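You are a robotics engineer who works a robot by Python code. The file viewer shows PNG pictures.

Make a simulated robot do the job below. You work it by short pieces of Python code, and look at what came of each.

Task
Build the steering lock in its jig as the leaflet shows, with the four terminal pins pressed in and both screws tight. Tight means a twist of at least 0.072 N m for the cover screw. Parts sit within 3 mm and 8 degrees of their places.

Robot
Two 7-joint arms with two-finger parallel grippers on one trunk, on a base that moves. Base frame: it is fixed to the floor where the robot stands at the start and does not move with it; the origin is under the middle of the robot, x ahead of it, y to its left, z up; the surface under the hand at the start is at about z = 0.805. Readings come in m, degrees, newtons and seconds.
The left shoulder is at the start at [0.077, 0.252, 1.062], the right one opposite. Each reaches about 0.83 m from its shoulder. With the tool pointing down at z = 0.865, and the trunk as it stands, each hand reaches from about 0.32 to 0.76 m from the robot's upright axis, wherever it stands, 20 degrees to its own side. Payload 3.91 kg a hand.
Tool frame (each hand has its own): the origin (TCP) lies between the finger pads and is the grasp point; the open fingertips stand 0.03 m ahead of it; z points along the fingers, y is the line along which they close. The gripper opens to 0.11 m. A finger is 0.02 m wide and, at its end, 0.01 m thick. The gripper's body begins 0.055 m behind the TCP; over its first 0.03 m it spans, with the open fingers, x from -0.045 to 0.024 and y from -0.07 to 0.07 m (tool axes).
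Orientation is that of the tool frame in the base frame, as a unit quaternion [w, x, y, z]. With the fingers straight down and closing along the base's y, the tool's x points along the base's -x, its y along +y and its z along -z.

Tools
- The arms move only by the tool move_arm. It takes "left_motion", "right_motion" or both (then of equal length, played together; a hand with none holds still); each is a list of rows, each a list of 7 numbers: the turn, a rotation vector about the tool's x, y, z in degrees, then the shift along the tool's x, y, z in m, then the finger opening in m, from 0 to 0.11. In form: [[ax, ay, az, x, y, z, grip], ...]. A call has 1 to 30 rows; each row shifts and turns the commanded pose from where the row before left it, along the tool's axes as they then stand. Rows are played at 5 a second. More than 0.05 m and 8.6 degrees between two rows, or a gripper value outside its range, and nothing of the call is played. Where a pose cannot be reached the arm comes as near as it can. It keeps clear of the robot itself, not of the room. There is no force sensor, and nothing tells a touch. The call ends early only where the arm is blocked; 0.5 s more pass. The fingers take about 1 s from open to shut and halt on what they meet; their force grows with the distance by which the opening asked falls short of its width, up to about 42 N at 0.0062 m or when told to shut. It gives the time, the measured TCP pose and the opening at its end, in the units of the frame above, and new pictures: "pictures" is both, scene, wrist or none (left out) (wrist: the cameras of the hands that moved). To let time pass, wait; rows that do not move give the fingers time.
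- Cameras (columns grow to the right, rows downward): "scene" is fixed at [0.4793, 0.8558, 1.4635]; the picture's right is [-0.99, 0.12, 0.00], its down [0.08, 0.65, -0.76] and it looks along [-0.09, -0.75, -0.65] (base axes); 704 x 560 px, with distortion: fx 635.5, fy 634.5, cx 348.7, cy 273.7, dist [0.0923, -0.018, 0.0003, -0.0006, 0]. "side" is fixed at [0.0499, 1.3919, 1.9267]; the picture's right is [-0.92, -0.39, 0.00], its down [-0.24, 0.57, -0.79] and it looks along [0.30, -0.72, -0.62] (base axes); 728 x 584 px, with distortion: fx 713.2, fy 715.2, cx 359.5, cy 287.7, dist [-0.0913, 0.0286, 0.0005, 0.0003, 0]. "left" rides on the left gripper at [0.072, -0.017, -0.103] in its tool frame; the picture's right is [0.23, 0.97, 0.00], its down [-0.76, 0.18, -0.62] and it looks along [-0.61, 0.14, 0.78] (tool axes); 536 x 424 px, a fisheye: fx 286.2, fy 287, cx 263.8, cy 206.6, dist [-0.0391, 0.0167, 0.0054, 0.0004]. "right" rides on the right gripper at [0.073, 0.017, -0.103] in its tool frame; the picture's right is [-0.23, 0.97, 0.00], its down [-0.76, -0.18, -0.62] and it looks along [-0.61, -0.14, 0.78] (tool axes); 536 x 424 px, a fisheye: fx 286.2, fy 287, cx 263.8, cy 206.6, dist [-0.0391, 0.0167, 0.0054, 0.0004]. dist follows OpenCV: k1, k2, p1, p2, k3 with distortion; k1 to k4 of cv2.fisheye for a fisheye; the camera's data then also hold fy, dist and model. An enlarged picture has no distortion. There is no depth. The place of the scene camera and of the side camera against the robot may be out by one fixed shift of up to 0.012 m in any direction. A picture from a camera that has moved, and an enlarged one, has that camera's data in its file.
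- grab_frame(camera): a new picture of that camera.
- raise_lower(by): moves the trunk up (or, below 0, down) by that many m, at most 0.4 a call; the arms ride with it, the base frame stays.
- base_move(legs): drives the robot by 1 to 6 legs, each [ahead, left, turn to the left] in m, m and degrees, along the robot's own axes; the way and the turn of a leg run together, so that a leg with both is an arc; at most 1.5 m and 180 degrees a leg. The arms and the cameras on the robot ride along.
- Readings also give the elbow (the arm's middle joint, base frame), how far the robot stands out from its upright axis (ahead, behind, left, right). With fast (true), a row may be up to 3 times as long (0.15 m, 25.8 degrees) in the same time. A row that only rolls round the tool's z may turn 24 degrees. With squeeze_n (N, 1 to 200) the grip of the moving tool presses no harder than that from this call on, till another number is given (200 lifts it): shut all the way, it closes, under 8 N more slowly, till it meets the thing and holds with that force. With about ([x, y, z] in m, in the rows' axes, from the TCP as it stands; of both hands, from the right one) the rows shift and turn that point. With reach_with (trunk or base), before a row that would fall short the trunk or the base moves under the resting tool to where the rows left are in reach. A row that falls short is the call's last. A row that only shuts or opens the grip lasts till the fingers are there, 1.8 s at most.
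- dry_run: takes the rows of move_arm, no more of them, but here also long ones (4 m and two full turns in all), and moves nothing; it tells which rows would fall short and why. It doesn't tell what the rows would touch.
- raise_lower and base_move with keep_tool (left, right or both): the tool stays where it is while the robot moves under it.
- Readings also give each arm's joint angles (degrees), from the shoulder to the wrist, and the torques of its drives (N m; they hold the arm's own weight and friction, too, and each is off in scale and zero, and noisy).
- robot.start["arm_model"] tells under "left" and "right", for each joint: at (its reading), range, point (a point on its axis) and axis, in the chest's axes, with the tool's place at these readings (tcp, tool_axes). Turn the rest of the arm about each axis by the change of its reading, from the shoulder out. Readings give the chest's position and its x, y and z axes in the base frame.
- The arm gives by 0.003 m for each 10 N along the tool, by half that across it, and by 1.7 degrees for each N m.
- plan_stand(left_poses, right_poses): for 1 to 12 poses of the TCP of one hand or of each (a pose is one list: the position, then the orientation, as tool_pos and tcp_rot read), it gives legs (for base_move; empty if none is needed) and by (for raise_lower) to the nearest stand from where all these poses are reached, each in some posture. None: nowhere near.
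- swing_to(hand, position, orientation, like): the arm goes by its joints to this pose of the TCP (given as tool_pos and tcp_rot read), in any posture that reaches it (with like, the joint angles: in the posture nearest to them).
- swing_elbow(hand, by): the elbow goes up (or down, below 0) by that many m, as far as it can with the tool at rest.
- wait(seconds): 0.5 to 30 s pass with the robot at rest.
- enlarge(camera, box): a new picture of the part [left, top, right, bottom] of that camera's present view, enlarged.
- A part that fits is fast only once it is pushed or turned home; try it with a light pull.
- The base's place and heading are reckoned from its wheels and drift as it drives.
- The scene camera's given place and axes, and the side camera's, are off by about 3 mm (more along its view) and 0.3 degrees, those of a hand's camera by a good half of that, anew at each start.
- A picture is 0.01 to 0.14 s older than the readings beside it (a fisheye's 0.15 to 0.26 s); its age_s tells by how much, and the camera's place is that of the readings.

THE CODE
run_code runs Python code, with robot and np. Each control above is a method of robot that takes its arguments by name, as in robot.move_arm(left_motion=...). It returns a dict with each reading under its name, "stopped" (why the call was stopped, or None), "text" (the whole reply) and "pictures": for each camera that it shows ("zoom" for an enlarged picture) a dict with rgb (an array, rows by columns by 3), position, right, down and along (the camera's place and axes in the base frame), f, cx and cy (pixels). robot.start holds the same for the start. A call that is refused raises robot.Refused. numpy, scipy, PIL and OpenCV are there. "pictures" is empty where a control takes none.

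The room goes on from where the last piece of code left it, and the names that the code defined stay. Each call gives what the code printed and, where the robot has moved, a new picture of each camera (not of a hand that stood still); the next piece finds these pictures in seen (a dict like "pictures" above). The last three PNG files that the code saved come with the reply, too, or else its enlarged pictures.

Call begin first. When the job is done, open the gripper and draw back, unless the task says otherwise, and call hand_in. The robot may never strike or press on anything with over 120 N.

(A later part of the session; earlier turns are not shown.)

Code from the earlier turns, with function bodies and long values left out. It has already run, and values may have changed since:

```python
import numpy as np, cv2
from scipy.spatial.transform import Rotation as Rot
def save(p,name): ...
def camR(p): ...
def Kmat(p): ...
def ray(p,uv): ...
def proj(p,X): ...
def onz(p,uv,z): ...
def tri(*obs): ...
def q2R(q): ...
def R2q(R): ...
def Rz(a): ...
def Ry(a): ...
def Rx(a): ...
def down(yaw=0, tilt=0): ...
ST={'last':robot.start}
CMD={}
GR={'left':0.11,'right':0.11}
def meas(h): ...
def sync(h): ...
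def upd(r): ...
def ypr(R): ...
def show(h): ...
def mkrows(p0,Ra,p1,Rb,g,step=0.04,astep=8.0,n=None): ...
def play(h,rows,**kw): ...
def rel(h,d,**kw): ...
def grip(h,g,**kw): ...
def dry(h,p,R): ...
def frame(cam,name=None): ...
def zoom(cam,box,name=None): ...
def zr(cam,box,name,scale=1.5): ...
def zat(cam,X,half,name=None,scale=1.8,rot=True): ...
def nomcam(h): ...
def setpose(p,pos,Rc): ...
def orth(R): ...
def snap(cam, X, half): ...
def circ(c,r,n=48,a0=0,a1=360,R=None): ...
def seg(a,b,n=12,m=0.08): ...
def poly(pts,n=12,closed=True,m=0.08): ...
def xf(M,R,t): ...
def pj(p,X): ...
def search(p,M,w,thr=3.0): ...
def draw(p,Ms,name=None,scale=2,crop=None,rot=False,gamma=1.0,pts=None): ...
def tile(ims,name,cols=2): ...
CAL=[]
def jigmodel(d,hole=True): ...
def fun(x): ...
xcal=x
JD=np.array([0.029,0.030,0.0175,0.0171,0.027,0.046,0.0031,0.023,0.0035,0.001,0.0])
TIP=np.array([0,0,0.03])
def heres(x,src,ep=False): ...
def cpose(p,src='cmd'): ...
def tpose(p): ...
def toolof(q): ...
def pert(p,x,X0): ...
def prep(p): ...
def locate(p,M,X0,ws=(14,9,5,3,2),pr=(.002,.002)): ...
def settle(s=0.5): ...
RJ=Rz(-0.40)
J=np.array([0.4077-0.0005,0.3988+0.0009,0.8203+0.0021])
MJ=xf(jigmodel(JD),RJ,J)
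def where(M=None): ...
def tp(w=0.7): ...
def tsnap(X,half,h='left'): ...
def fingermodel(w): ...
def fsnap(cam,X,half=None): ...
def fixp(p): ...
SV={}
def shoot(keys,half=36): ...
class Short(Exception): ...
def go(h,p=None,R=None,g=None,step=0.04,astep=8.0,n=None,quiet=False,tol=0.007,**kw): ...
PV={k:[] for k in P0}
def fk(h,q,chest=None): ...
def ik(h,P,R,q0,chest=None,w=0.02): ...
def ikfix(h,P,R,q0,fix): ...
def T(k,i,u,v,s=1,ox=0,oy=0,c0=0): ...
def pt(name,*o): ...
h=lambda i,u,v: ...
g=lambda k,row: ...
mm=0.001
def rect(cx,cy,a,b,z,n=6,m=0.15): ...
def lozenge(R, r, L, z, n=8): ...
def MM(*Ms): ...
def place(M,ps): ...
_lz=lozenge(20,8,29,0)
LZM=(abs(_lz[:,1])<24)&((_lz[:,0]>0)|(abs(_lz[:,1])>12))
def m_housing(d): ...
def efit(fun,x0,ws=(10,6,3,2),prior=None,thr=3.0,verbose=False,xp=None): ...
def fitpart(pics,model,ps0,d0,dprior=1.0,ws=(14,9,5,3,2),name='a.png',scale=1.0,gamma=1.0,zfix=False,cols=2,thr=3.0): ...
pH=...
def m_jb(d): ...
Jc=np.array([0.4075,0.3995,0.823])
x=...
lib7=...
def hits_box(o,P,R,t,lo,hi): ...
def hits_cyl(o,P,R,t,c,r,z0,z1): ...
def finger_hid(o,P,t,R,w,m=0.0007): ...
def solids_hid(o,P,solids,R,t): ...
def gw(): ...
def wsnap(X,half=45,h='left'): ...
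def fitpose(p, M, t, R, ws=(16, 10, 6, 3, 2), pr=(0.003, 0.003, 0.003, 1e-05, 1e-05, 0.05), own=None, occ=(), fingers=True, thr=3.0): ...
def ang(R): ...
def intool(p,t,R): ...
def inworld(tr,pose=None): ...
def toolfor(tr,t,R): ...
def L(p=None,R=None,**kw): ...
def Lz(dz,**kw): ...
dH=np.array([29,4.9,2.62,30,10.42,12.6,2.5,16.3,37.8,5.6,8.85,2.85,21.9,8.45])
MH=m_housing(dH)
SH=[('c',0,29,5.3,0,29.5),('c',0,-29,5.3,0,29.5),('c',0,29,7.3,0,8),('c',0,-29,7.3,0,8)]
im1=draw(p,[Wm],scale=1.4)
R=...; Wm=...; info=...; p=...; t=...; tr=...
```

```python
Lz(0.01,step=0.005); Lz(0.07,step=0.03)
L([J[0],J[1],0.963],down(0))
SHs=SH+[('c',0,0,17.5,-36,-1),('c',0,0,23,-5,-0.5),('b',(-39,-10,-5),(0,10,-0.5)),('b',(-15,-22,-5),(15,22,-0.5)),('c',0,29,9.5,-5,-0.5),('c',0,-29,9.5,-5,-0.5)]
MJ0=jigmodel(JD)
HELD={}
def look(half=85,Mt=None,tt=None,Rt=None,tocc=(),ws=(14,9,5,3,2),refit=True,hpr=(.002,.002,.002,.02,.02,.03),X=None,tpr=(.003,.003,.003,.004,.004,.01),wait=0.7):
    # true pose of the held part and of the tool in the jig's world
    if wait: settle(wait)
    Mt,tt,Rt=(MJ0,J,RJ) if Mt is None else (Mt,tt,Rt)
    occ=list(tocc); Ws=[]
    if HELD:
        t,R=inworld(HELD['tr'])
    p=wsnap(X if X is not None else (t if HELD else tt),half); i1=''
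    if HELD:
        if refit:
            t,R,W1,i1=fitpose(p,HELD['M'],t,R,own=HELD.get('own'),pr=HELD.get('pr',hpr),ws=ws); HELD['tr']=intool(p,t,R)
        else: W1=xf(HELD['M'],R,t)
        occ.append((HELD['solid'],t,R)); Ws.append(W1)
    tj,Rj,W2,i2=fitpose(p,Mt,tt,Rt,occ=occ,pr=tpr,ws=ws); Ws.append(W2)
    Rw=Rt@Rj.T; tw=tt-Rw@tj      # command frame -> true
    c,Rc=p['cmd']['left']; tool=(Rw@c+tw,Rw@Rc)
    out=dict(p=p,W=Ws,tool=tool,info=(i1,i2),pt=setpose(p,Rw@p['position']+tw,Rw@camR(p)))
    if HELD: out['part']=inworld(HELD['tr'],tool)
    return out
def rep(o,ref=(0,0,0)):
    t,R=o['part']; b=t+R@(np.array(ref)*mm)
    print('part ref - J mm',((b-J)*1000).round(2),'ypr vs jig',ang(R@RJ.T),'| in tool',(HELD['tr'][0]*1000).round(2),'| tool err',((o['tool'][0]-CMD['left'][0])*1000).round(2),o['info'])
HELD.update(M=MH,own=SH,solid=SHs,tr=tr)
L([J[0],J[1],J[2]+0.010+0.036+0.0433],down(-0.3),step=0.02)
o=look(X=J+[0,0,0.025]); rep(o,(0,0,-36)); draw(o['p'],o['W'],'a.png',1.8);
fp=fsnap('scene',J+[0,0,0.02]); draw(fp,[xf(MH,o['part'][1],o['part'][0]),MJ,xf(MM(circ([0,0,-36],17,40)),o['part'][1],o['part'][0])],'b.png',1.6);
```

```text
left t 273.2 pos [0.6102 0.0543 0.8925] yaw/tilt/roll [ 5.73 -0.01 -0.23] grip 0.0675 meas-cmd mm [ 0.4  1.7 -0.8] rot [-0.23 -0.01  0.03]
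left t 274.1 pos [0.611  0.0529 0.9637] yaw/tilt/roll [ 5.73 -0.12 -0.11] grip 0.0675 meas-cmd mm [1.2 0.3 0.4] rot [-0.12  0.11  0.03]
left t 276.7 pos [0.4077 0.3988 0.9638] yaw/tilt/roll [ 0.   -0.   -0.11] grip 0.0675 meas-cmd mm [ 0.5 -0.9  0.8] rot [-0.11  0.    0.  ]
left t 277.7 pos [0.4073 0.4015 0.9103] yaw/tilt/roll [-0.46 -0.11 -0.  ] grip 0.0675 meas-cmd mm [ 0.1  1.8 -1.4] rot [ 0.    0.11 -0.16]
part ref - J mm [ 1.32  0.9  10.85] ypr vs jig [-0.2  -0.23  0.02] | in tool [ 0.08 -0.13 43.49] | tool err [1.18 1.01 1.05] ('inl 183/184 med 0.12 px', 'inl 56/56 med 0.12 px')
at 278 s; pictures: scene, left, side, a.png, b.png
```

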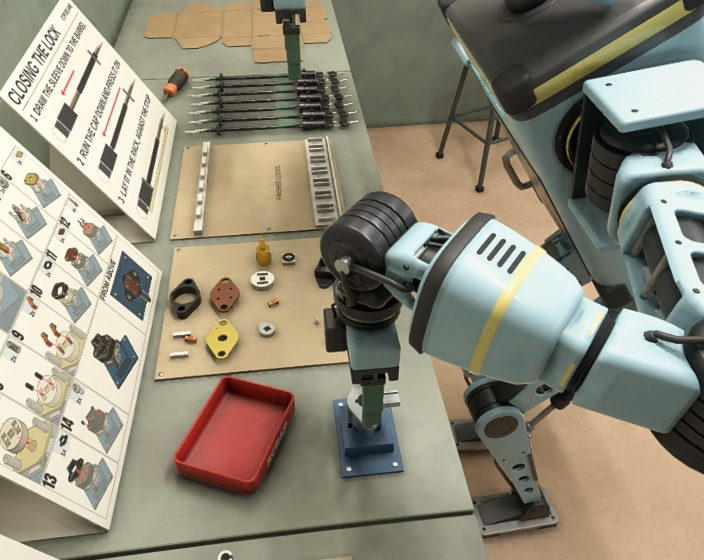

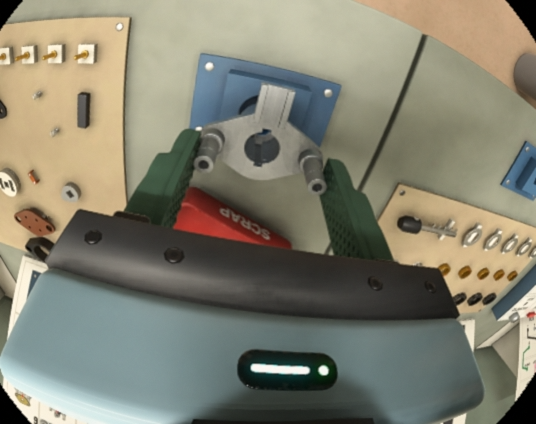

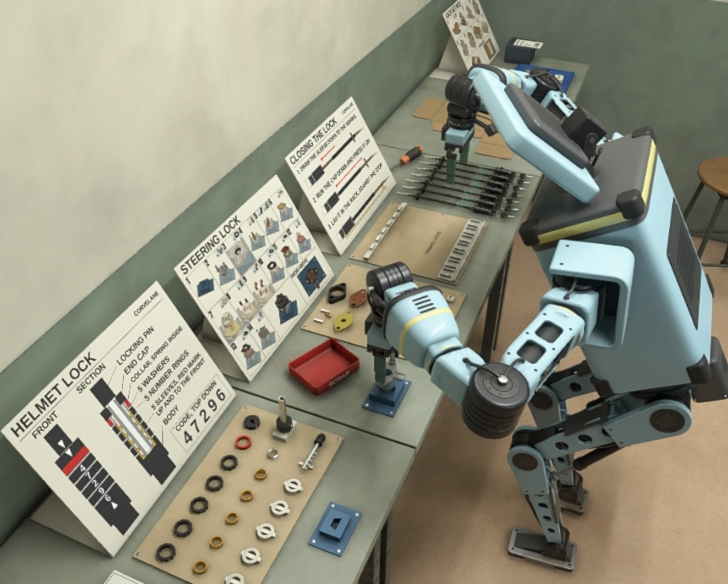

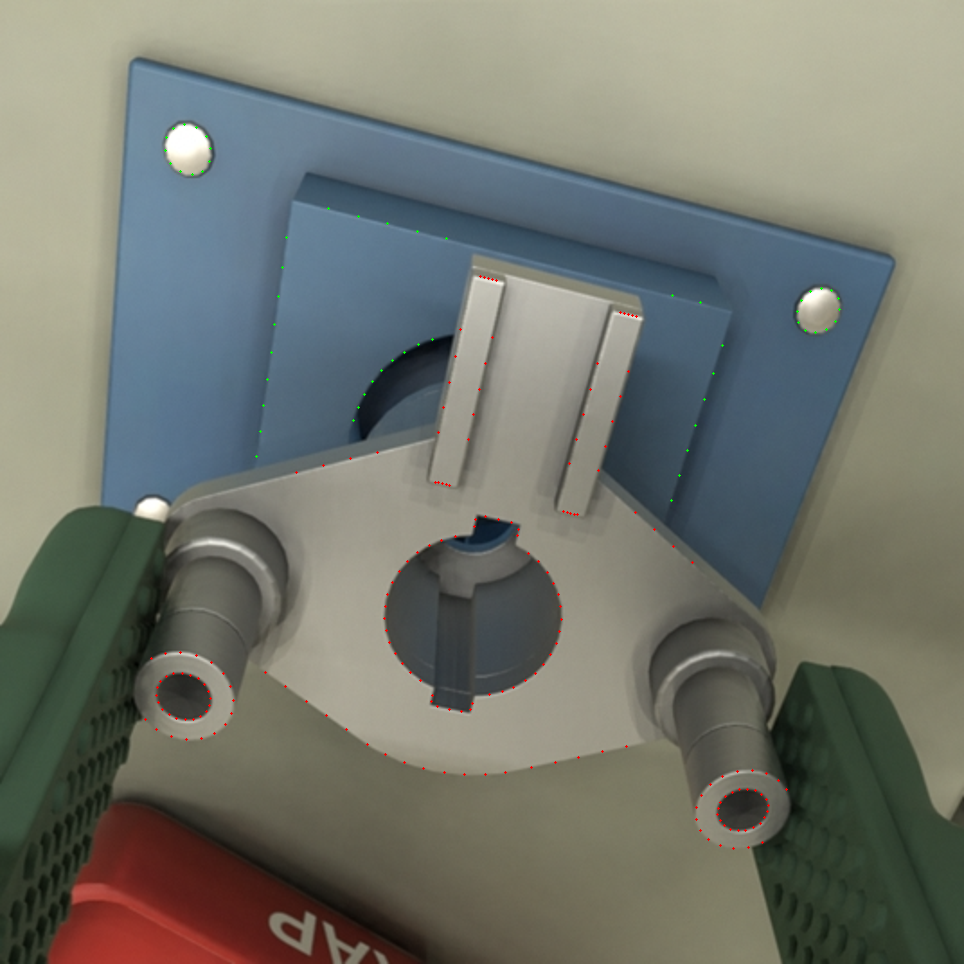

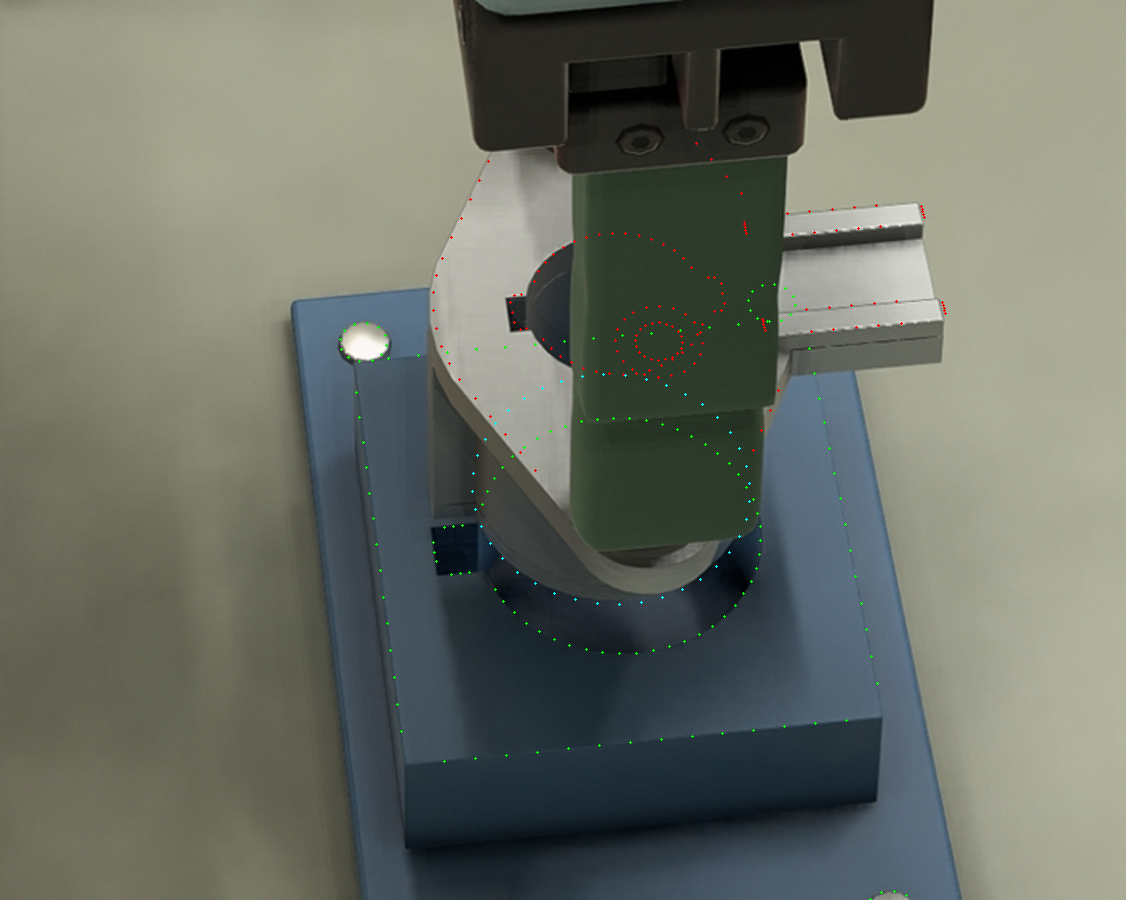

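```python
rng=np.random.default_rng(0)
def servo(ref,tgt,tol=0.25,ztol=0.8,N=12,yaw=0,level=True,lk={},verbose=True):
    # bring the held part's point ref (mm, part frame) to tgt (mm, jig frame)
    tg=J+RJ@(np.array(tgt,float)*mm); tol=np.broadcast_to(tol,2)
    for i in range(N):
        o=look(**lk); t,R=o['part']; b=t+R@(np.array(ref)*mm); e=RJ.T@(tg-b)*1000
        dR=(RJ@Rz(yaw))@R.T; rv=np.degrees(Rot.from_matrix(dR).as_rotvec())
        if not level: rv[:2]=0
        if verbose: print(i,'err',(-e).round(2),'rot',(-rv).round(2),o['info'])
        if abs(e[0])<tol[0] and abs(e[1])<tol[1] and abs(e[2])<ztol and np.abs(rv).max()<0.55: return o,True
        if i==N-1: break
        c,Rc=CMD['left']; d=RJ@(e*mm)
        if abs(e[2])<ztol*0.7: d[2]=0
        if i>=2: d[:2]*=0.6
        rv[np.abs(rv)<0.4]=0; dR=Rot.from_rotvec(np.radians(rv)).as_matrix()
        bc=c+Rc@(HELD['tr'][0]+HELD['tr'][1]@(np.array(ref)*mm))
        cn,Rn=bc+dR@(c-bc)+d,dR@Rc
        if i>=3 and i%2==1:
            L(c+[rng.normal()*0.002,rng.normal()*0.002,0.008],quiet=True); L(cn+[0,0,0.003],Rn,quiet=True)
        L(cn,Rn,quiet=True,step=0.004)
    return o,False
LK=dict(X=J+[0,0,0.02])
o,ok=servo((0,0,-36),(0,0,1.5),lk=LK); print(ok); draw(o['p'],o['W'],'a.png',1.4);
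```

```text
0 err [1.41 0.88 9.37] rot [-0.01 -0.22 -0.2 ] ('inl 184/184 med 0.12 px', 'inl 56/56 med 0.12 px')
1 err [-0.66 -0.23 -0.77] rot [-0.03 -0.19 -0.2 ] ('inl 184/184 med 0.12 px', 'inl 45/46 med 0.14 px')
2 err [ 0.4  -0.28  0.62] rot [-0.1  -0.14 -0.23] ('inl 183/184 med 0.11 px', 'inl 46/47 med 0.13 px')
3 err [ 0.4  -0.25  0.59] rot [-0.05 -0.24 -0.21] ('inl 184/184 med 0.12 px', 'inl 45/46 med 0.14 px')
4 err [-0.47 -0.18 -1.62] rot [-0.08 -0.13 -0.23] ('inl 183/184 med 0.12 px', 'inl 45/46 med 0.15 px')
5 err [ 0.31 -0.08  0.72] rot [-0.08 -0.14 -0.22] ('inl 182/184 med 0.12 px', 'inl 45/47 med 0.13 px')
6 err [ 0.04  0.48 -0.47] rot [-0.06 -0.16 -0.22] ('inl 183/184 med 0.13 px', 'inl 46/46 med 0.12 px')
7 err [ 0.11  0.47 -0.46] rot [-0.05 -0.15 -0.21] ('inl 184/184 med 0.12 px', 'inl 46/46 med 0.13 px')
8 err [ 0.63 -0.45  0.19] rot [-0.03 -0.17 -0.21] ('inl 184/184 med 0.12 px', 'inl 45/46 med 0.14 px')
9 err [-0.35 -0.23 -0.49] rot [-0.1  -0.22 -0.22] ('inl 183/184 med 0.12 px', 'inl 46/46 med 0.17 px')
10 err [-0.11  0.52 -0.3 ] rot [-0.08 -0.22 -0.22] ('inl 183/184 med 0.12 px', 'inl 46/46 med 0.13 px')
11 err [-0.07  0.52 -0.33] rot [-0.06 -0.19 -0.21] ('inl 184/184 med 0.13 px', 'inl 46/46 med 0.12 px')
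False
at 297 s; pictures: scene, left, side, a.png
```

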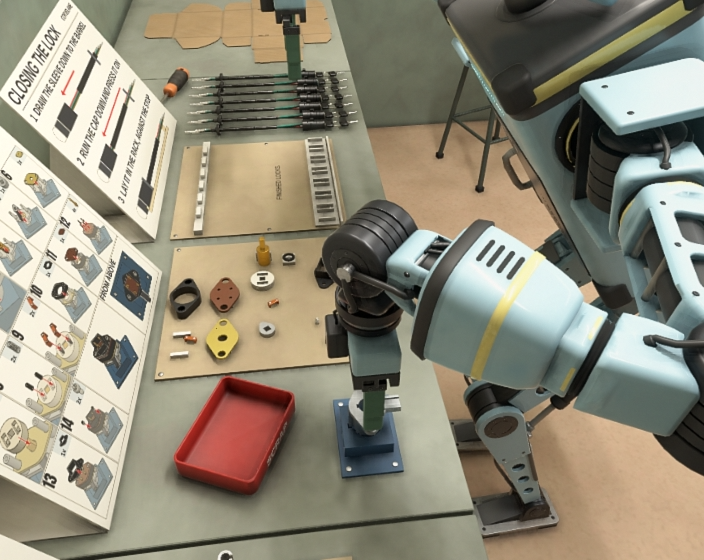

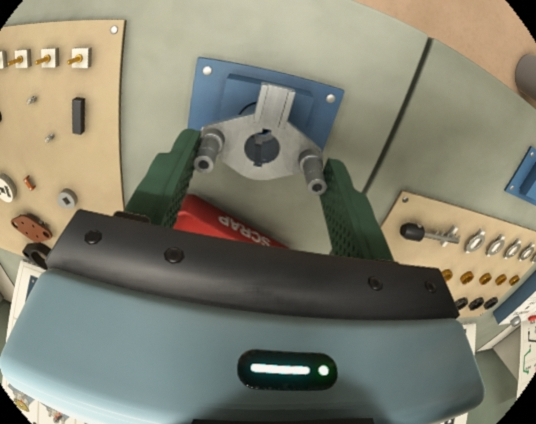

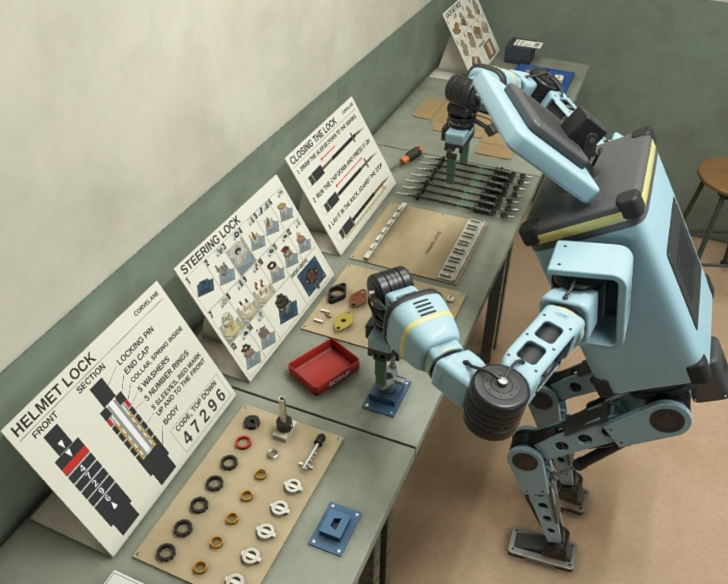

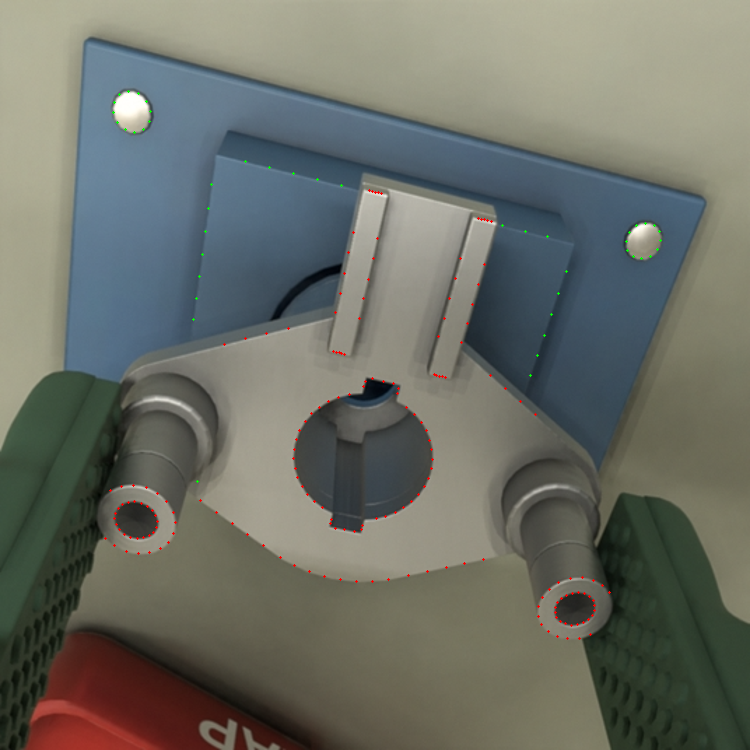

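```python
def descend(ref,steps,lag=1.3,lk={},d0=(0,0),tgt=(0,0)):
    o=look(**lk); z0=(o['part'][0]+o['part'][1]@(np.array(ref)*mm))[2]; c0=CMD['left'][0][2]
    for i,s in enumerate(steps):
        d=np.array([0,0,-s],float)
        if i==0: d[:2]=d0
        rel('left',d*mm,quiet=True,step=0.002); o=look(**lk); t,R=o['part']; b=t+R@(np.array(ref)*mm)
        lg=((b[2]-z0)-(CMD['left'][0][2]-c0))*1000
        print('pos',(RJ.T@(b-J)*1000-[*tgt,0]).round(2),'ypr',ang(R@RJ.T),'lag %.2f'%lg,'in tool',(HELD['tr'][0]*1000).round(2),o['info'])
        if lg>lag: print('held up'); return o,False
    return o,True
o,ok=descend((0,0,-36),[2.5,2,4,5,4],lk=LK,d0=(0,-0.3),lag=1.6); draw(o['p'],o['W'],'a.png',1.4);
```

```text
pos [-0.07 -0.3  -1.2 ] ypr [-0.2  -0.17 -0.03] lag 0.19 in tool [ 0.08 -0.11 43.44] ('inl 183/184 med 0.12 px', 'inl 45/48 med 0.13 px')
pos [ 0.03 -0.19 -3.87] ypr [-0.22 -0.08 -0.07] lag -0.48 in tool [ 0.09 -0.1  43.47] ('inl 183/184 med 0.11 px', 'inl 46/47 med 0.16 px')
pos [ 0.08 -0.44 -7.01] ypr [-0.15 -0.15  0.12] lag 0.37 in tool [ 0.1  -0.06 43.32] ('inl 183/184 med 0.12 px', 'inl 46/46 med 0.15 px')
pos [  0.39  -0.32 -12.37] ypr [-0.2  -0.18  0.  ] lag 0.02 in tool [ 0.09 -0.07 43.31] ('inl 183/184 med 0.12 px', 'inl 44/51 med 0.14 px')
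pos [ -0.39  -0.43 -16.34] ypr [-0.21 -0.17 -0.02] lag 0.05 in tool [ 0.08 -0.09 43.44] ('inl 183/184 med 0.11 px', 'inl 48/52 med 0.14 px')
at 305 s; pictures: scene, left, side, a.png
```

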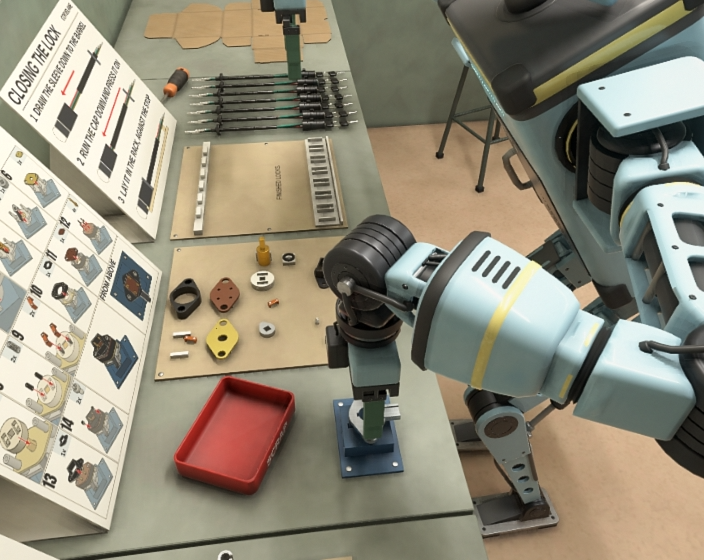

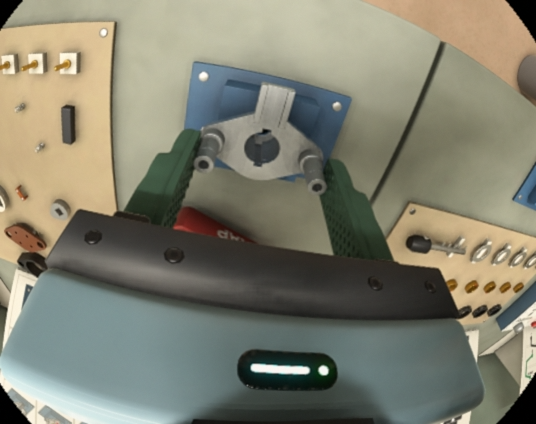

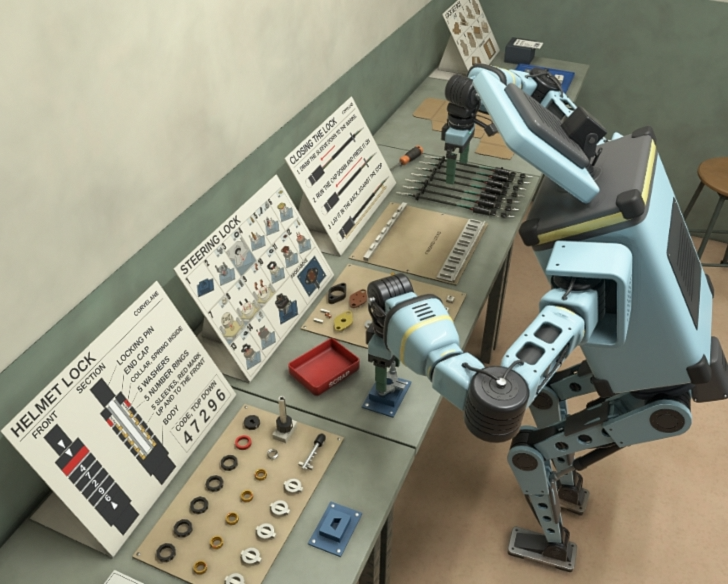

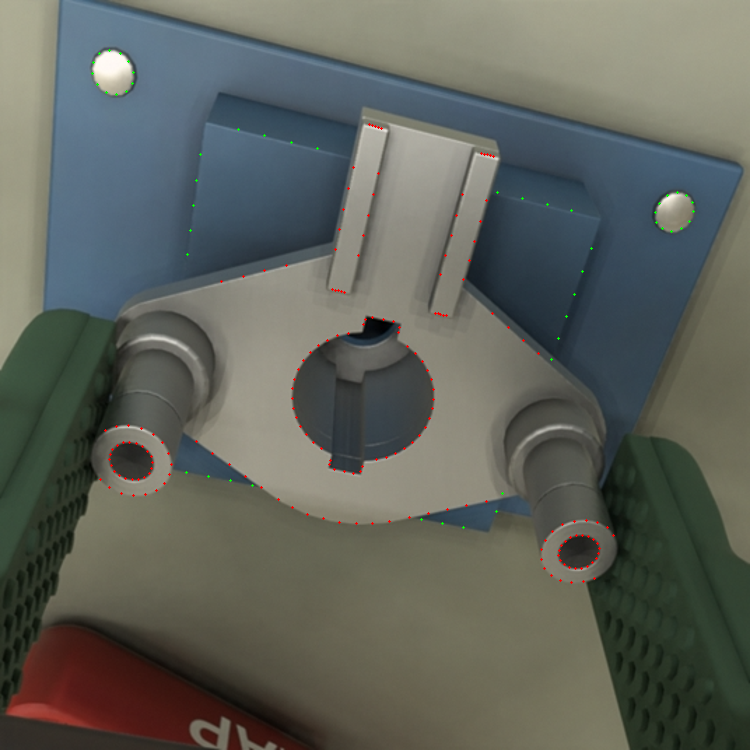

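```python
o,ok=descend((0,0,-36),[1.5,1.5],lk=LK,lag=0.9)
grip('left',0.082); settle(0.5); HELD.clear(); Lz(0.03,step=0.01)
def measure_static(M,t,R,own=None,occ=(),half=85,pr=(.002,.002,.002,.02,.02,.05),solid=None,X=None,ws=(14,9,5,3,2)):
    oc=list(occ)+([(solid,t,R)] if solid else [])
    o=look(half=half,tocc=oc,X=J+[0,0,0.02] if X is None else X)
    t2,R2,Wm,info=fitpose(o['pt'],M,t,R,own=own,pr=pr,ws=ws)
    print('pos in jig',(RJ.T@(t2-J)*1000).round(2),'ypr',ang(R2@RJ.T),info,o['info'][1]); o['Wm']=Wm
    return t2,R2,o
tH,RH,o=measure_static(MH,J+[0,0,0.018],RJ,own=SH,solid=SHs); draw(o['pt'],[o['Wm']],'a.png',1.4);
```

```text
pos [ -0.36  -0.4  -17.93] ypr [-0.24 -0.2  -0.07] lag -0.14 in tool [ 0.07 -0.1  43.46] ('inl 183/184 med 0.11 px', 'inl 49/52 med 0.12 px')
pos [ -0.23  -0.45 -18.73] ypr [-0.11 -0.26  0.11] lag 0.55 in tool [ 0.1  -0.05 43.31] ('inl 183/184 med 0.13 px', 'inl 50/54 med 0.16 px')
left t 308.4 pos [0.4068 0.3979 0.8804] yaw/tilt/roll [-0.46 -0.    0.11] grip 0.0818 meas-cmd mm [ 0.9 -0.8 -1.9] rot [ 0.11 -0.   -0.16]
left t 309.9 pos [0.4066 0.399  0.9093] yaw/tilt/roll [-0.46 -0.    0.11] grip 0.0818 meas-cmd mm [ 0.7  0.3 -3. ] rot [ 0.11 -0.   -0.16]
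pos in jig [-0.32 -0.45 17.18] ypr [-0.08 -0.07  0.05] inl 192/192 med 0.13 px inl 64/68 med 0.14 px
at 311 s; pictures: scene, left, side, a.png
```

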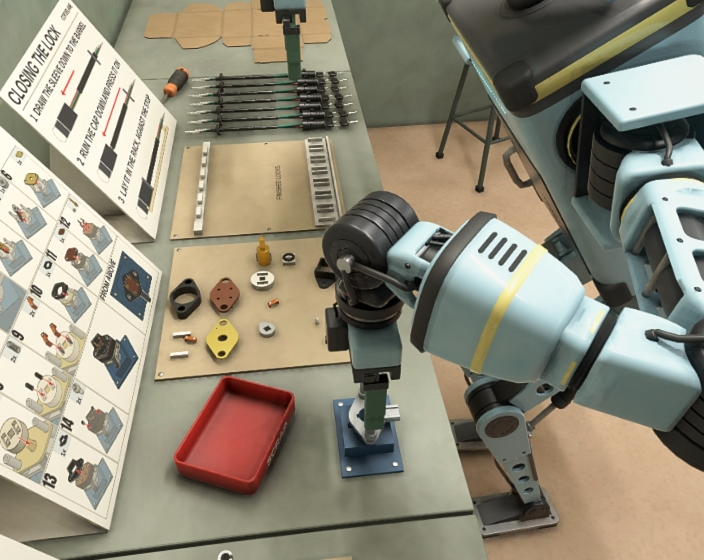

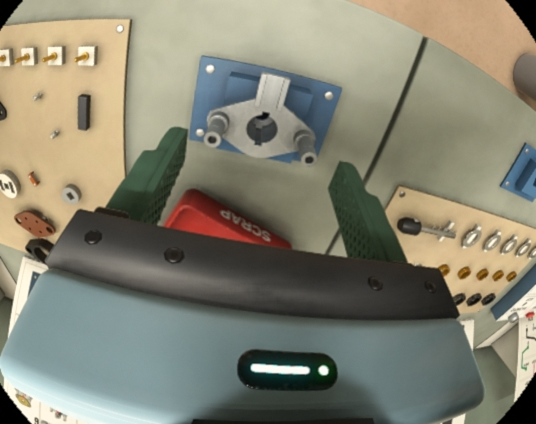

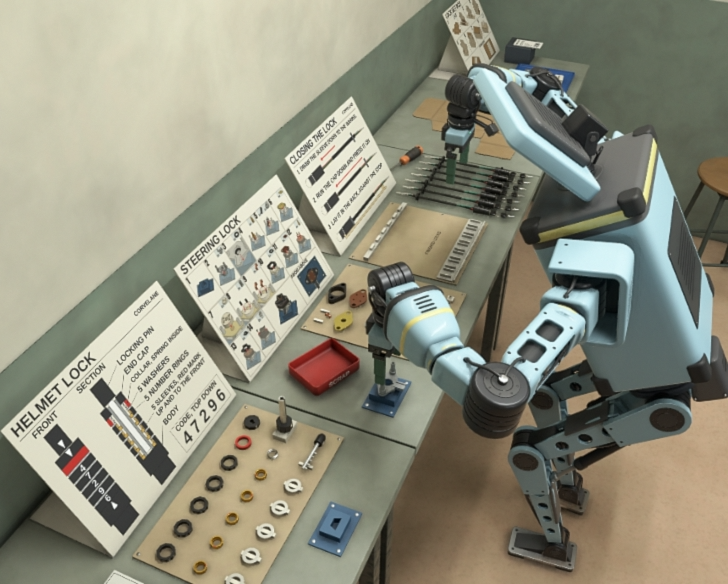

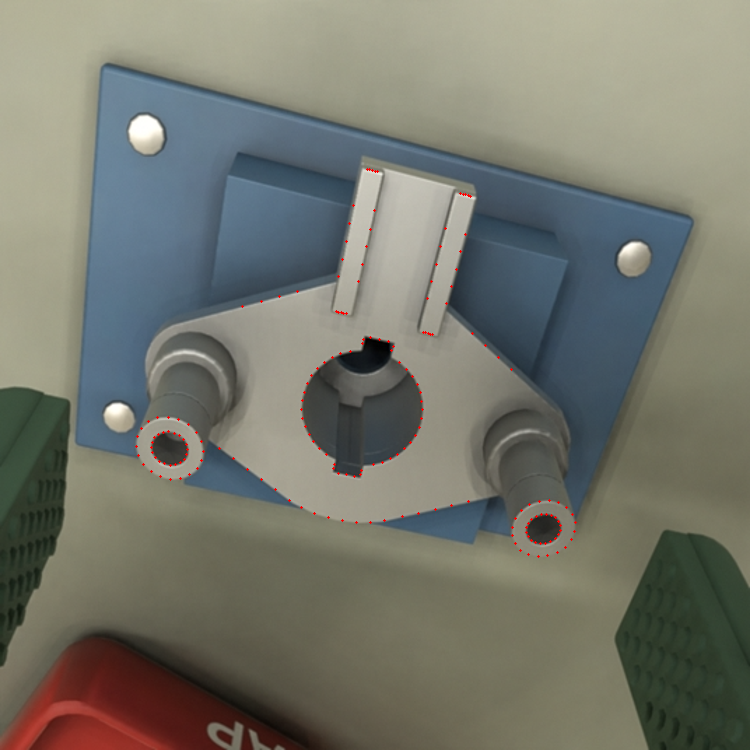

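```python
MA=np.vstack([xf(MH,RJ.T@RH,RJ.T@(tH-J))])   # housing in the jig frame
L([J[0],J[1],0.915],down(0),g=0.082)
LATR=Rz(-7.3)
def tip(w=0.7):
    if w: settle(w)
    p=wsnap(tH,62); t,R,Wm,info=fitpose(p,MH,tH,RH,own=SH,pr=(.003,.003,.003,.003,.003,.01),ws=(10,5,3,2))
    Rw=RH@R.T; tw=tH-Rw@t; c,Rc=CMD['left']; tp_=Rw@(c+Rc@TIP)+tw
    return LATR.T@(tp_-J)*1000, LATR.T@(tp_-c-Rc@TIP)*1000
def raw(rows,**kw):
    c,Rc=CMD['left']; upd(robot.move_arm(left_motion=[[0,0,0,*map(float,Rc.T@LATR@np.array(r)*mm),GR['left']] for r in rows],**kw)); CMD['left']=(c+LATR@np.sum(rows,0)*mm,Rc)
last=tip()[0]
def trial(name,f,n=5):
    global last
    print(name)
    for i in range(n):
        t0=ST['last']['t']; f(); t1=ST['last']['t']; a,e=tip(); print('  d',(a-last).round(2),'err',e.round(2),'dt %.1f'%(t1-t0)); last=a
trial('A two calls',lambda:(raw([(3,0,0)]),raw([(-3,0,0)])))
trial('B one call',lambda:raw([(3,0,0),(-3,0,0)]))
trial('C slow out fast back',lambda:raw([(1,0,0)]*10+[(-10,0,0)]))
trial('D zero rows',lambda:raw([(0,0,0)]*6))
trial('E 1mm + zeros',lambda:raw([(1,0,0)]+[(0,0,0)]*4))
trial('F -1mm',lambda:raw([(-1,0,0)]))
```

```text
left t 311.2 pos [0.4075 0.4015 0.9132] yaw/tilt/roll [0.11 0.   0.11] grip 0.0818 meas-cmd mm [ 0.3  1.8 -1.8] rot [0.11 0.   0.11]
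A two calls
  d [0.52 0.06 1.02] err [1.02 0.94 0.61] dt 1.0
  d [ 0.12 -0.03 -0.01] err [1.14 0.9  0.6 ] dt 1.0
  d [-0.96  0.1  -2.51] err [ 0.19  1.01 -1.91] dt 1.2
  d [ 0.13 -0.02 -0.08] err [ 0.31  0.99 -1.99] dt 1.0
  d [-0.46 -0.04  1.51] err [-0.15  0.95 -0.48] dt 1.0
B one call
  d [ 0.96 -0.24 -2.05] err [ 0.81  0.71 -2.53] dt 0.7
  d [ 0.7  -0.08  3.24] err [1.51 0.63 0.71] dt 0.8
  d [-0.01 -0.11 -0.69] err [1.5  0.53 0.02] dt 0.6
  d [-0.05  0.    0.7 ] err [1.44 0.53 0.71] dt 0.7
  d [-0.29  1.02 -0.01] err [1.15 1.55 0.7 ] dt 0.8
C slow out fast back
  d [-0.3  -1.08 -1.12] err [ 0.84  0.46 -0.42] dt 2.6
  d [-0.59  0.13  0.09] err [ 0.26  0.59 -0.33] dt 2.5
  d [0.49 0.41 0.58] err [0.75 1.   0.25] dt 2.6
  d [ 0.99  0.24 -0.01] err [1.74 1.24 0.24] dt 2.6
  d [-0.26  0.29 -0.46] err [ 1.48  1.53 -0.22] dt 2.7
D zero rows
  d [-0.41 -0.3   0.44] err [1.07 1.23 0.22] dt 1.2
  d [-0.06 -0.02 -0.1 ] err [1.01 1.22 0.12] dt 1.3
  d [-0.01  0.07 -1.31] err [ 1.    1.29 -1.19] dt 1.3
  d [ 0.08 -0.05  1.44] err [1.08 1.24 0.26] dt 1.3
  d [-0.64 -0.09 -0.2 ] err [0.43 1.15 0.06] dt 1.3
E 1mm + zeros
  d [ 1.42  0.34 -0.45] err [ 0.85  1.49 -0.39] dt 1.1
  d [ 0.61 -1.68 -0.45] err [ 0.45 -0.19 -0.84] dt 1.1
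  d [0.58 0.88 1.46] err [0.03 0.69 0.62] dt 1.1
  d [ 1.37 -0.23 -1.34] err [ 0.41  0.46 -0.72] dt 1.1
  d [-0.15 -0.5   4.68] err [-0.75 -0.04  3.96] dt 1.1
F -1mm
  d [-1.17  0.07 -0.06] err [-0.92  0.03  3.9 ] dt 0.5
  d [-1.15  0.03  0.22] err [-1.07  0.06  4.11] dt 0.6
  d [-0.03 -0.34 -3.15] err [-0.09 -0.27  0.97] dt 0.7
  d [-1.56  0.95  0.89] err [-0.66  0.67  1.86] dt 0.3
  d [-1.13 -1.07  2.  ] err [-0.79 -0.4   3.86] dt 0.6
at 369 s; pictures: scene, left, side, 733_zoom.png, 736_zoom.png, 739_zoom.png
```

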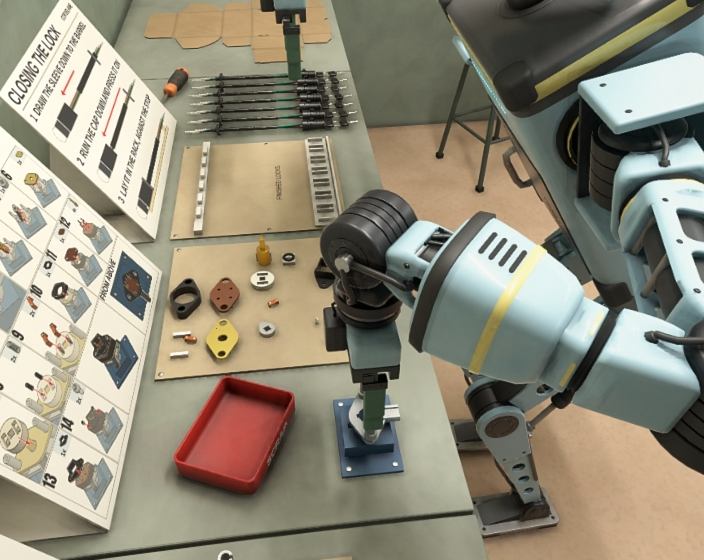

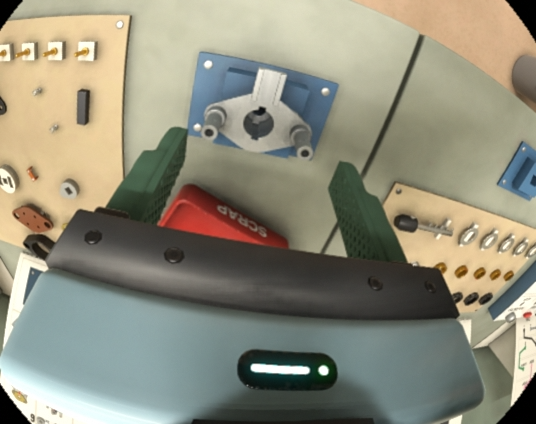

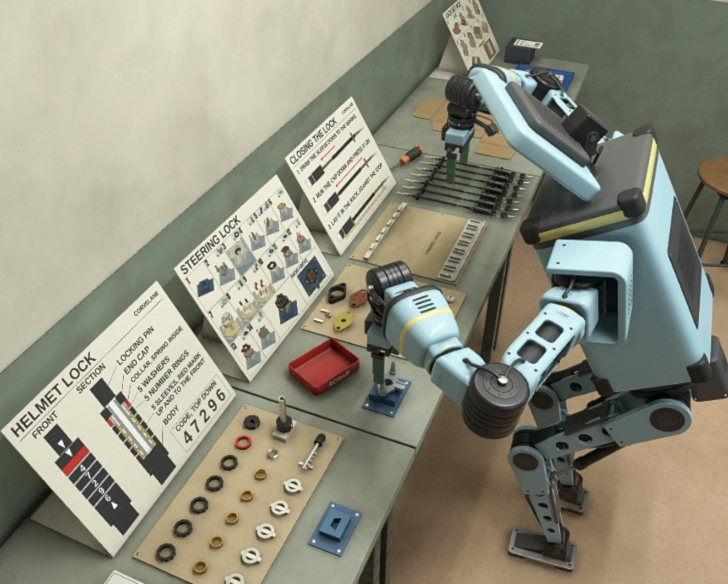

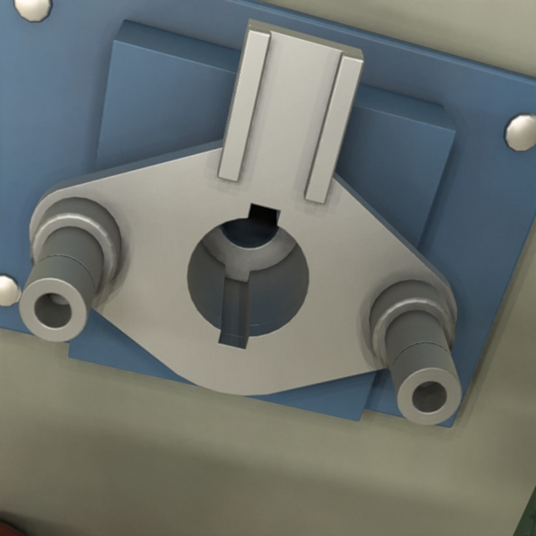

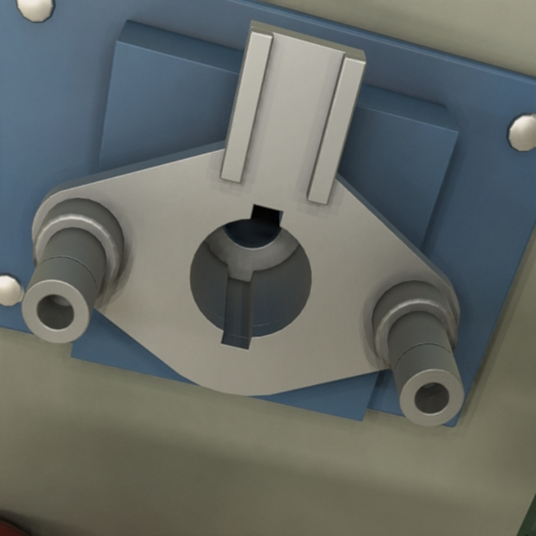

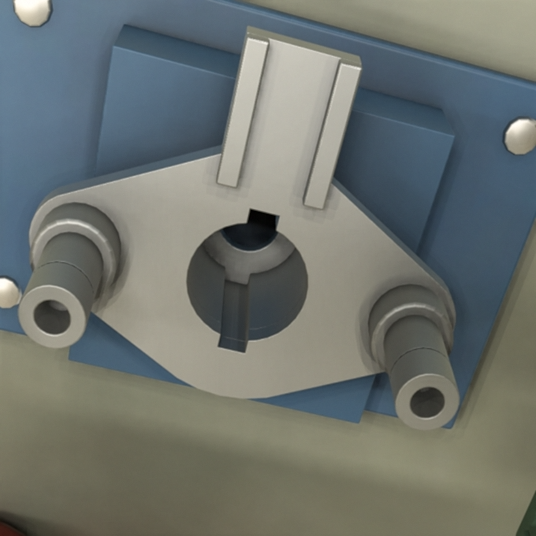

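```python
PIC=[]
def tip(w=0.7):
    if w: settle(w)
    p=wsnap(J+[0,0,0.01],80); PIC.append(p)
    t,R,Wm,info=fitpose(p,MH,tH,RH,own=SH,pr=(.003,.003,.003,.003,.003,.01),ws=(16,10,6,3,2))
    t2,R2,Wm,info2=fitpose(p,MJ0,J,RJ,occ=[(SHs,tH,RH)],pr=(.003,.003,.003,.003,.003,.01),ws=(16,10,6,3,2))
    Rw=RH@R.T; tw=tH-Rw@t; c,Rc=CMD['left']; tp_=Rw@(c+Rc@TIP)+tw
    Rw=RJ@R2.T; tw=J-Rw@t2; tp2=Rw@(c+Rc@TIP)+tw
    print('      ',info,info2,((tp2-tp_)*1000).round(2),ST['last']['chest position'],ST['last']['left_joint angles'][:3],end='')
    return LATR.T@(tp_-J)*1000, LATR.T@(tp_-c-Rc@TIP)*1000
last=tip()[0]
trial('B one call',lambda:raw([(3,0,0),(-3,0,0)]))
trial('D zero rows',lambda:raw([(0,0,0)]*6))
trial('E 1mm + zeros',lambda:raw([(1,0,0)]+[(0,0,0)]*4))
trial('F -1mm',lambda:raw([(-1,0,0)]))
save(PIC[-1],'a.png')
```

```text
inl 191/192 med 0.12 px inl 62/66 med 0.15 px [-0.06 -0.03  0.05] [0.0585, 0.0002, 1.0795] [109.6, 80.7, -69.8]B one call
       inl 191/192 med 0.12 px inl 62/66 med 0.17 px [-0.04 -0.04  0.07] [0.0586, 0.0002, 1.0795] [109.6, 80.6, -69.7]  d [ 0.72 -0.13  0.93] err [2.18 2.58 1.29] dt 0.6
       inl 191/192 med 0.12 px inl 63/66 med 0.16 px [-0.04 -0.05  0.02] [0.0586, 0.0002, 1.0795] [109.4, 80.7, -69.6]  d [-0.63 -0.04 -0.95] err [1.55 2.54 0.34] dt 0.8
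       inl 191/192 med 0.12 px inl 64/66 med 0.13 px [-0.03 -0.06  0.04] [0.0586, 0.0002, 1.0795] [109.3, 80.8, -69.5]  d [-0.6  -0.08 -0.05] err [0.95 2.46 0.28] dt 0.7
       inl 191/192 med 0.12 px inl 62/66 med 0.17 px [-0.05  0.    0.04] [0.0586, 0.0002, 1.0795] [109.3, 80.6, -69.5]  d [ 0.75 -0.06 -0.08] err [1.71 2.4  0.21] dt 0.6
       inl 191/192 med 0.13 px inl 64/66 med 0.13 px [-0.03 -0.06  0.02] [0.0586, 0.0002, 1.0795] [109.2, 80.7, -69.4]  d [-0.43  0.02 -0.02] err [1.27 2.42 0.18] dt 0.8
D zero rows
       inl 191/192 med 0.12 px inl 63/66 med 0.16 px [-0.04 -0.03  0.02] [0.0585, 0.0002, 1.0795] [109.2, 80.7, -69.4]  d [ 0.09 -0.05 -0.01] err [1.37 2.36 0.18] dt 1.2
       inl 191/192 med 0.11 px inl 63/66 med 0.17 px [-0.02 -0.05  0.03] [0.0585, 0.0002, 1.0795] [109.2, 80.7, -69.4]  d [ 0.  0. -0.] err [1.37 2.36 0.17] dt 1.3
       inl 192/192 med 0.12 px inl 62/66 med 0.16 px [-0.02 -0.    0.04] [0.0585, 0.0002, 1.0795] [109.2, 80.7, -69.4]  d [-0.01 -0.01  0.  ] err [1.36 2.36 0.18] dt 1.3
       inl 191/192 med 0.12 px inl 63/66 med 0.15 px [-0.02 -0.    0.02] [0.0585, 0.0002, 1.0795] [109.2, 80.7, -69.4]  d [ 0.    0.01 -0.01] err [1.37 2.37 0.17] dt 1.3
       inl 192/192 med 0.12 px inl 63/66 med 0.14 px [-0.02 -0.02  0.04] [0.0585, 0.0002, 1.0795] [109.2, 80.7, -69.4]  d [-0.01 -0.01  0.  ] err [1.36 2.35 0.17] dt 1.3
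E 1mm + zeros
       inl 191/192 med 0.11 px inl 63/67 med 0.16 px [-0.04 -0.04  0.03] [0.0585, 0.0002, 1.0795] [109.2, 80.5, -69.4]  d [ 1.02  0.   -0.13] err [1.38 2.36 0.05] dt 1.1
       inl 191/192 med 0.12 px inl 64/67 med 0.16 px [-0.04 -0.06  0.05] [0.0585, 0.0002, 1.0795] [109.2, 80.3, -69.4]  d [0.98 0.03 0.16] err [1.37 2.39 0.21] dt 1.1
       inl 190/192 med 0.13 px inl 63/67 med 0.14 px [-0.05 -0.05  0.07] [0.0585, 0.0002, 1.0795] [109.2, 80.2, -69.4]  d [ 1.02 -0.04 -0.18] err [1.39 2.35 0.03] dt 1.1
       inl 191/192 med 0.11 px inl 65/67 med 0.18 px [-0.08 -0.1   0.1 ] [0.0585, 0.0002, 1.0795] [109.2, 79.9, -69.4]  d [1.51 0.02 0.14] err [1.9  2.37 0.17] dt 1.1
       inl 191/192 med 0.11 px inl 64/67 med 0.16 px [-0.04 -0.09  0.06] [0.0585, 0.0002, 1.0795] [109.2, 79.7, -69.3]  d [ 1.03 -0.04 -0.14] err [1.94 2.33 0.03] dt 1.1
F -1mm
       inl 191/192 med 0.12 px inl 65/67 med 0.16 px [-0.07 -0.08  0.11] [0.0585, 0.0002, 1.0795] [109.2, 79.9, -69.3]  d [-1.03  0.04  0.11] err [1.9  2.36 0.14] dt 0.5
       inl 190/192 med 0.11 px inl 65/67 med 0.15 px [-0.05 -0.1   0.09] [0.0585, 0.0002, 1.0795] [109.1, 80.1, -69.3]  d [-0.99 -0.02 -0.16] err [ 1.91  2.35 -0.03] dt 0.5
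       inl 190/192 med 0.11 px inl 64/67 med 0.16 px [-0.05 -0.05  0.08] [0.0585, 0.0002, 1.0795] [109.1, 80.3, -69.3]  d [-1.04  0.05  0.12] err [1.87 2.4  0.1 ] dt 0.4
       inl 191/192 med 0.12 px inl 66/67 med 0.15 px [-0.03 -0.1   0.03] [0.0585, 0.0002, 1.0795] [109.2, 80.4, -69.2]  d [-0.98 -0.01  0.83] err [1.89 2.39 0.93] dt 0.4
       inl 192/192 med 0.12 px inl 64/66 med 0.13 px [-0.05 -0.03  0.05] [0.0585, 0.0002, 1.0795] [109.0, 80.7, -69.2]  d [-1.53 -0.03 -0.4 ] err [1.36 2.36 0.54] dt 0.6
at 402 s; pictures: scene, side, a.png
```

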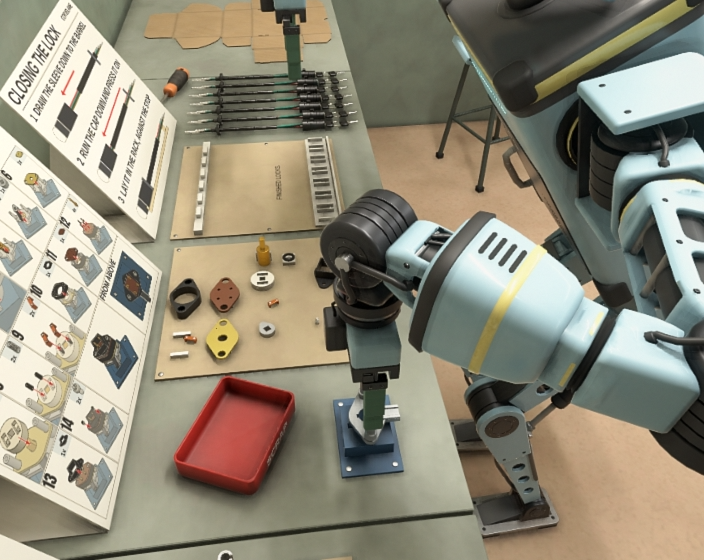

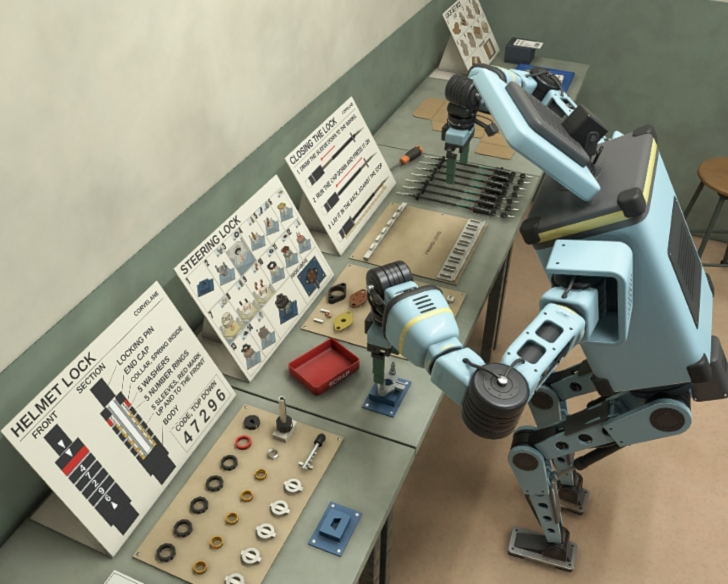

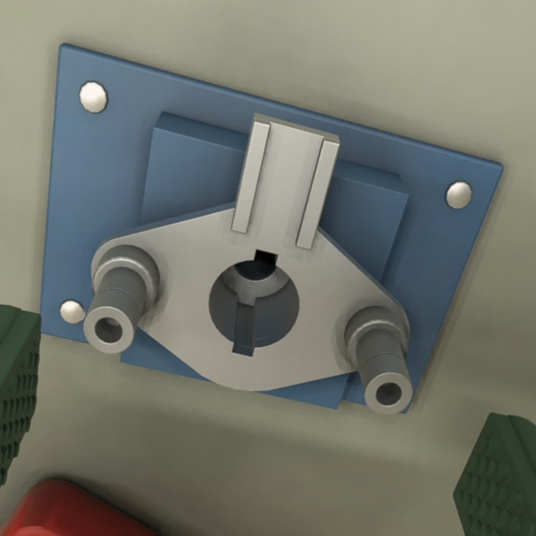

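```python
a,e=tip(0); CMD['left']=(CMD['left'][0]+LATR@e*mm,CMD['left'][1]); print()
def m_ring(d):
    ro,ri,th,a,b,ox,oy=d
    M=[circ([0,0,0],ro,40),circ([0,0,0],ri,30)]
    for sx in(-1,1):
        for sy in(-1,1): M+=[seg((ox+sx*a,oy+sy*b,-th),(ox+sx*a,oy+sy*(b-3.5),-th),4,.2),seg((ox+sx*a,oy+sy*b,-th),(ox+sx*(a-3.5),oy+sy*b,-th),4,.2)]
    return MM(*M)
pR,dR_,qR=fitpart(PV['ring']+[SV['B']['scene']],m_ring,[0.4842,0.0609,0.8154,0],[9.5,5.3,2,9.5,10.5,0,0],scale=1.3,ws=(20,12,7,4,3,2),gamma=0.7)
def m_barrel(d):
    r,s,h=d
    return MM(circ([0,0,0],r,40),rect(0,0,s,s,h,6))
pB,dB,qB=fitpart(PV['barrel']+[SV['B']['scene']],m_barrel,[0.523,0.0602,0.836,0],[10,4,20],scale=1.3,ws=(20,12,7,4,3,2),name='b.png')
```

```text
inl 192/192 med 0.12 px inl 63/66 med 0.13 px [-0.05 -0.01  0.04] [0.0585, 0.0002, 1.0795] [109.0, 80.7, -69.2]
inl 294/408 med 0.44 px pose [484.11  60.94 816.19] -0.41 dims [ 9.87  5.25  1.79  9.87 10.88 -0.05 -0.04]
 cam shifts [[-0.74, -0.31, -0.24, -0.01], [0.66, 0.52, -0.15, -0.12], [0.04, -0.17, 0.25, -0.01], [0.63, -0.69, 2.0, 0.23]]
inl 174/256 med 0.30 px pose [524.07  59.7  833.62] -4.06 dims [ 9.83  3.62 20.05]
 cam shifts [[-0.3, -1.79, -1.13, -0.03], [0.69, -0.21, -1.5, 0.06], [-0.51, 2.23, 2.89, -0.0], [1.56, -3.66, -3.75, -0.04]]
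at 402 s; pictures: a.png, b.png
```

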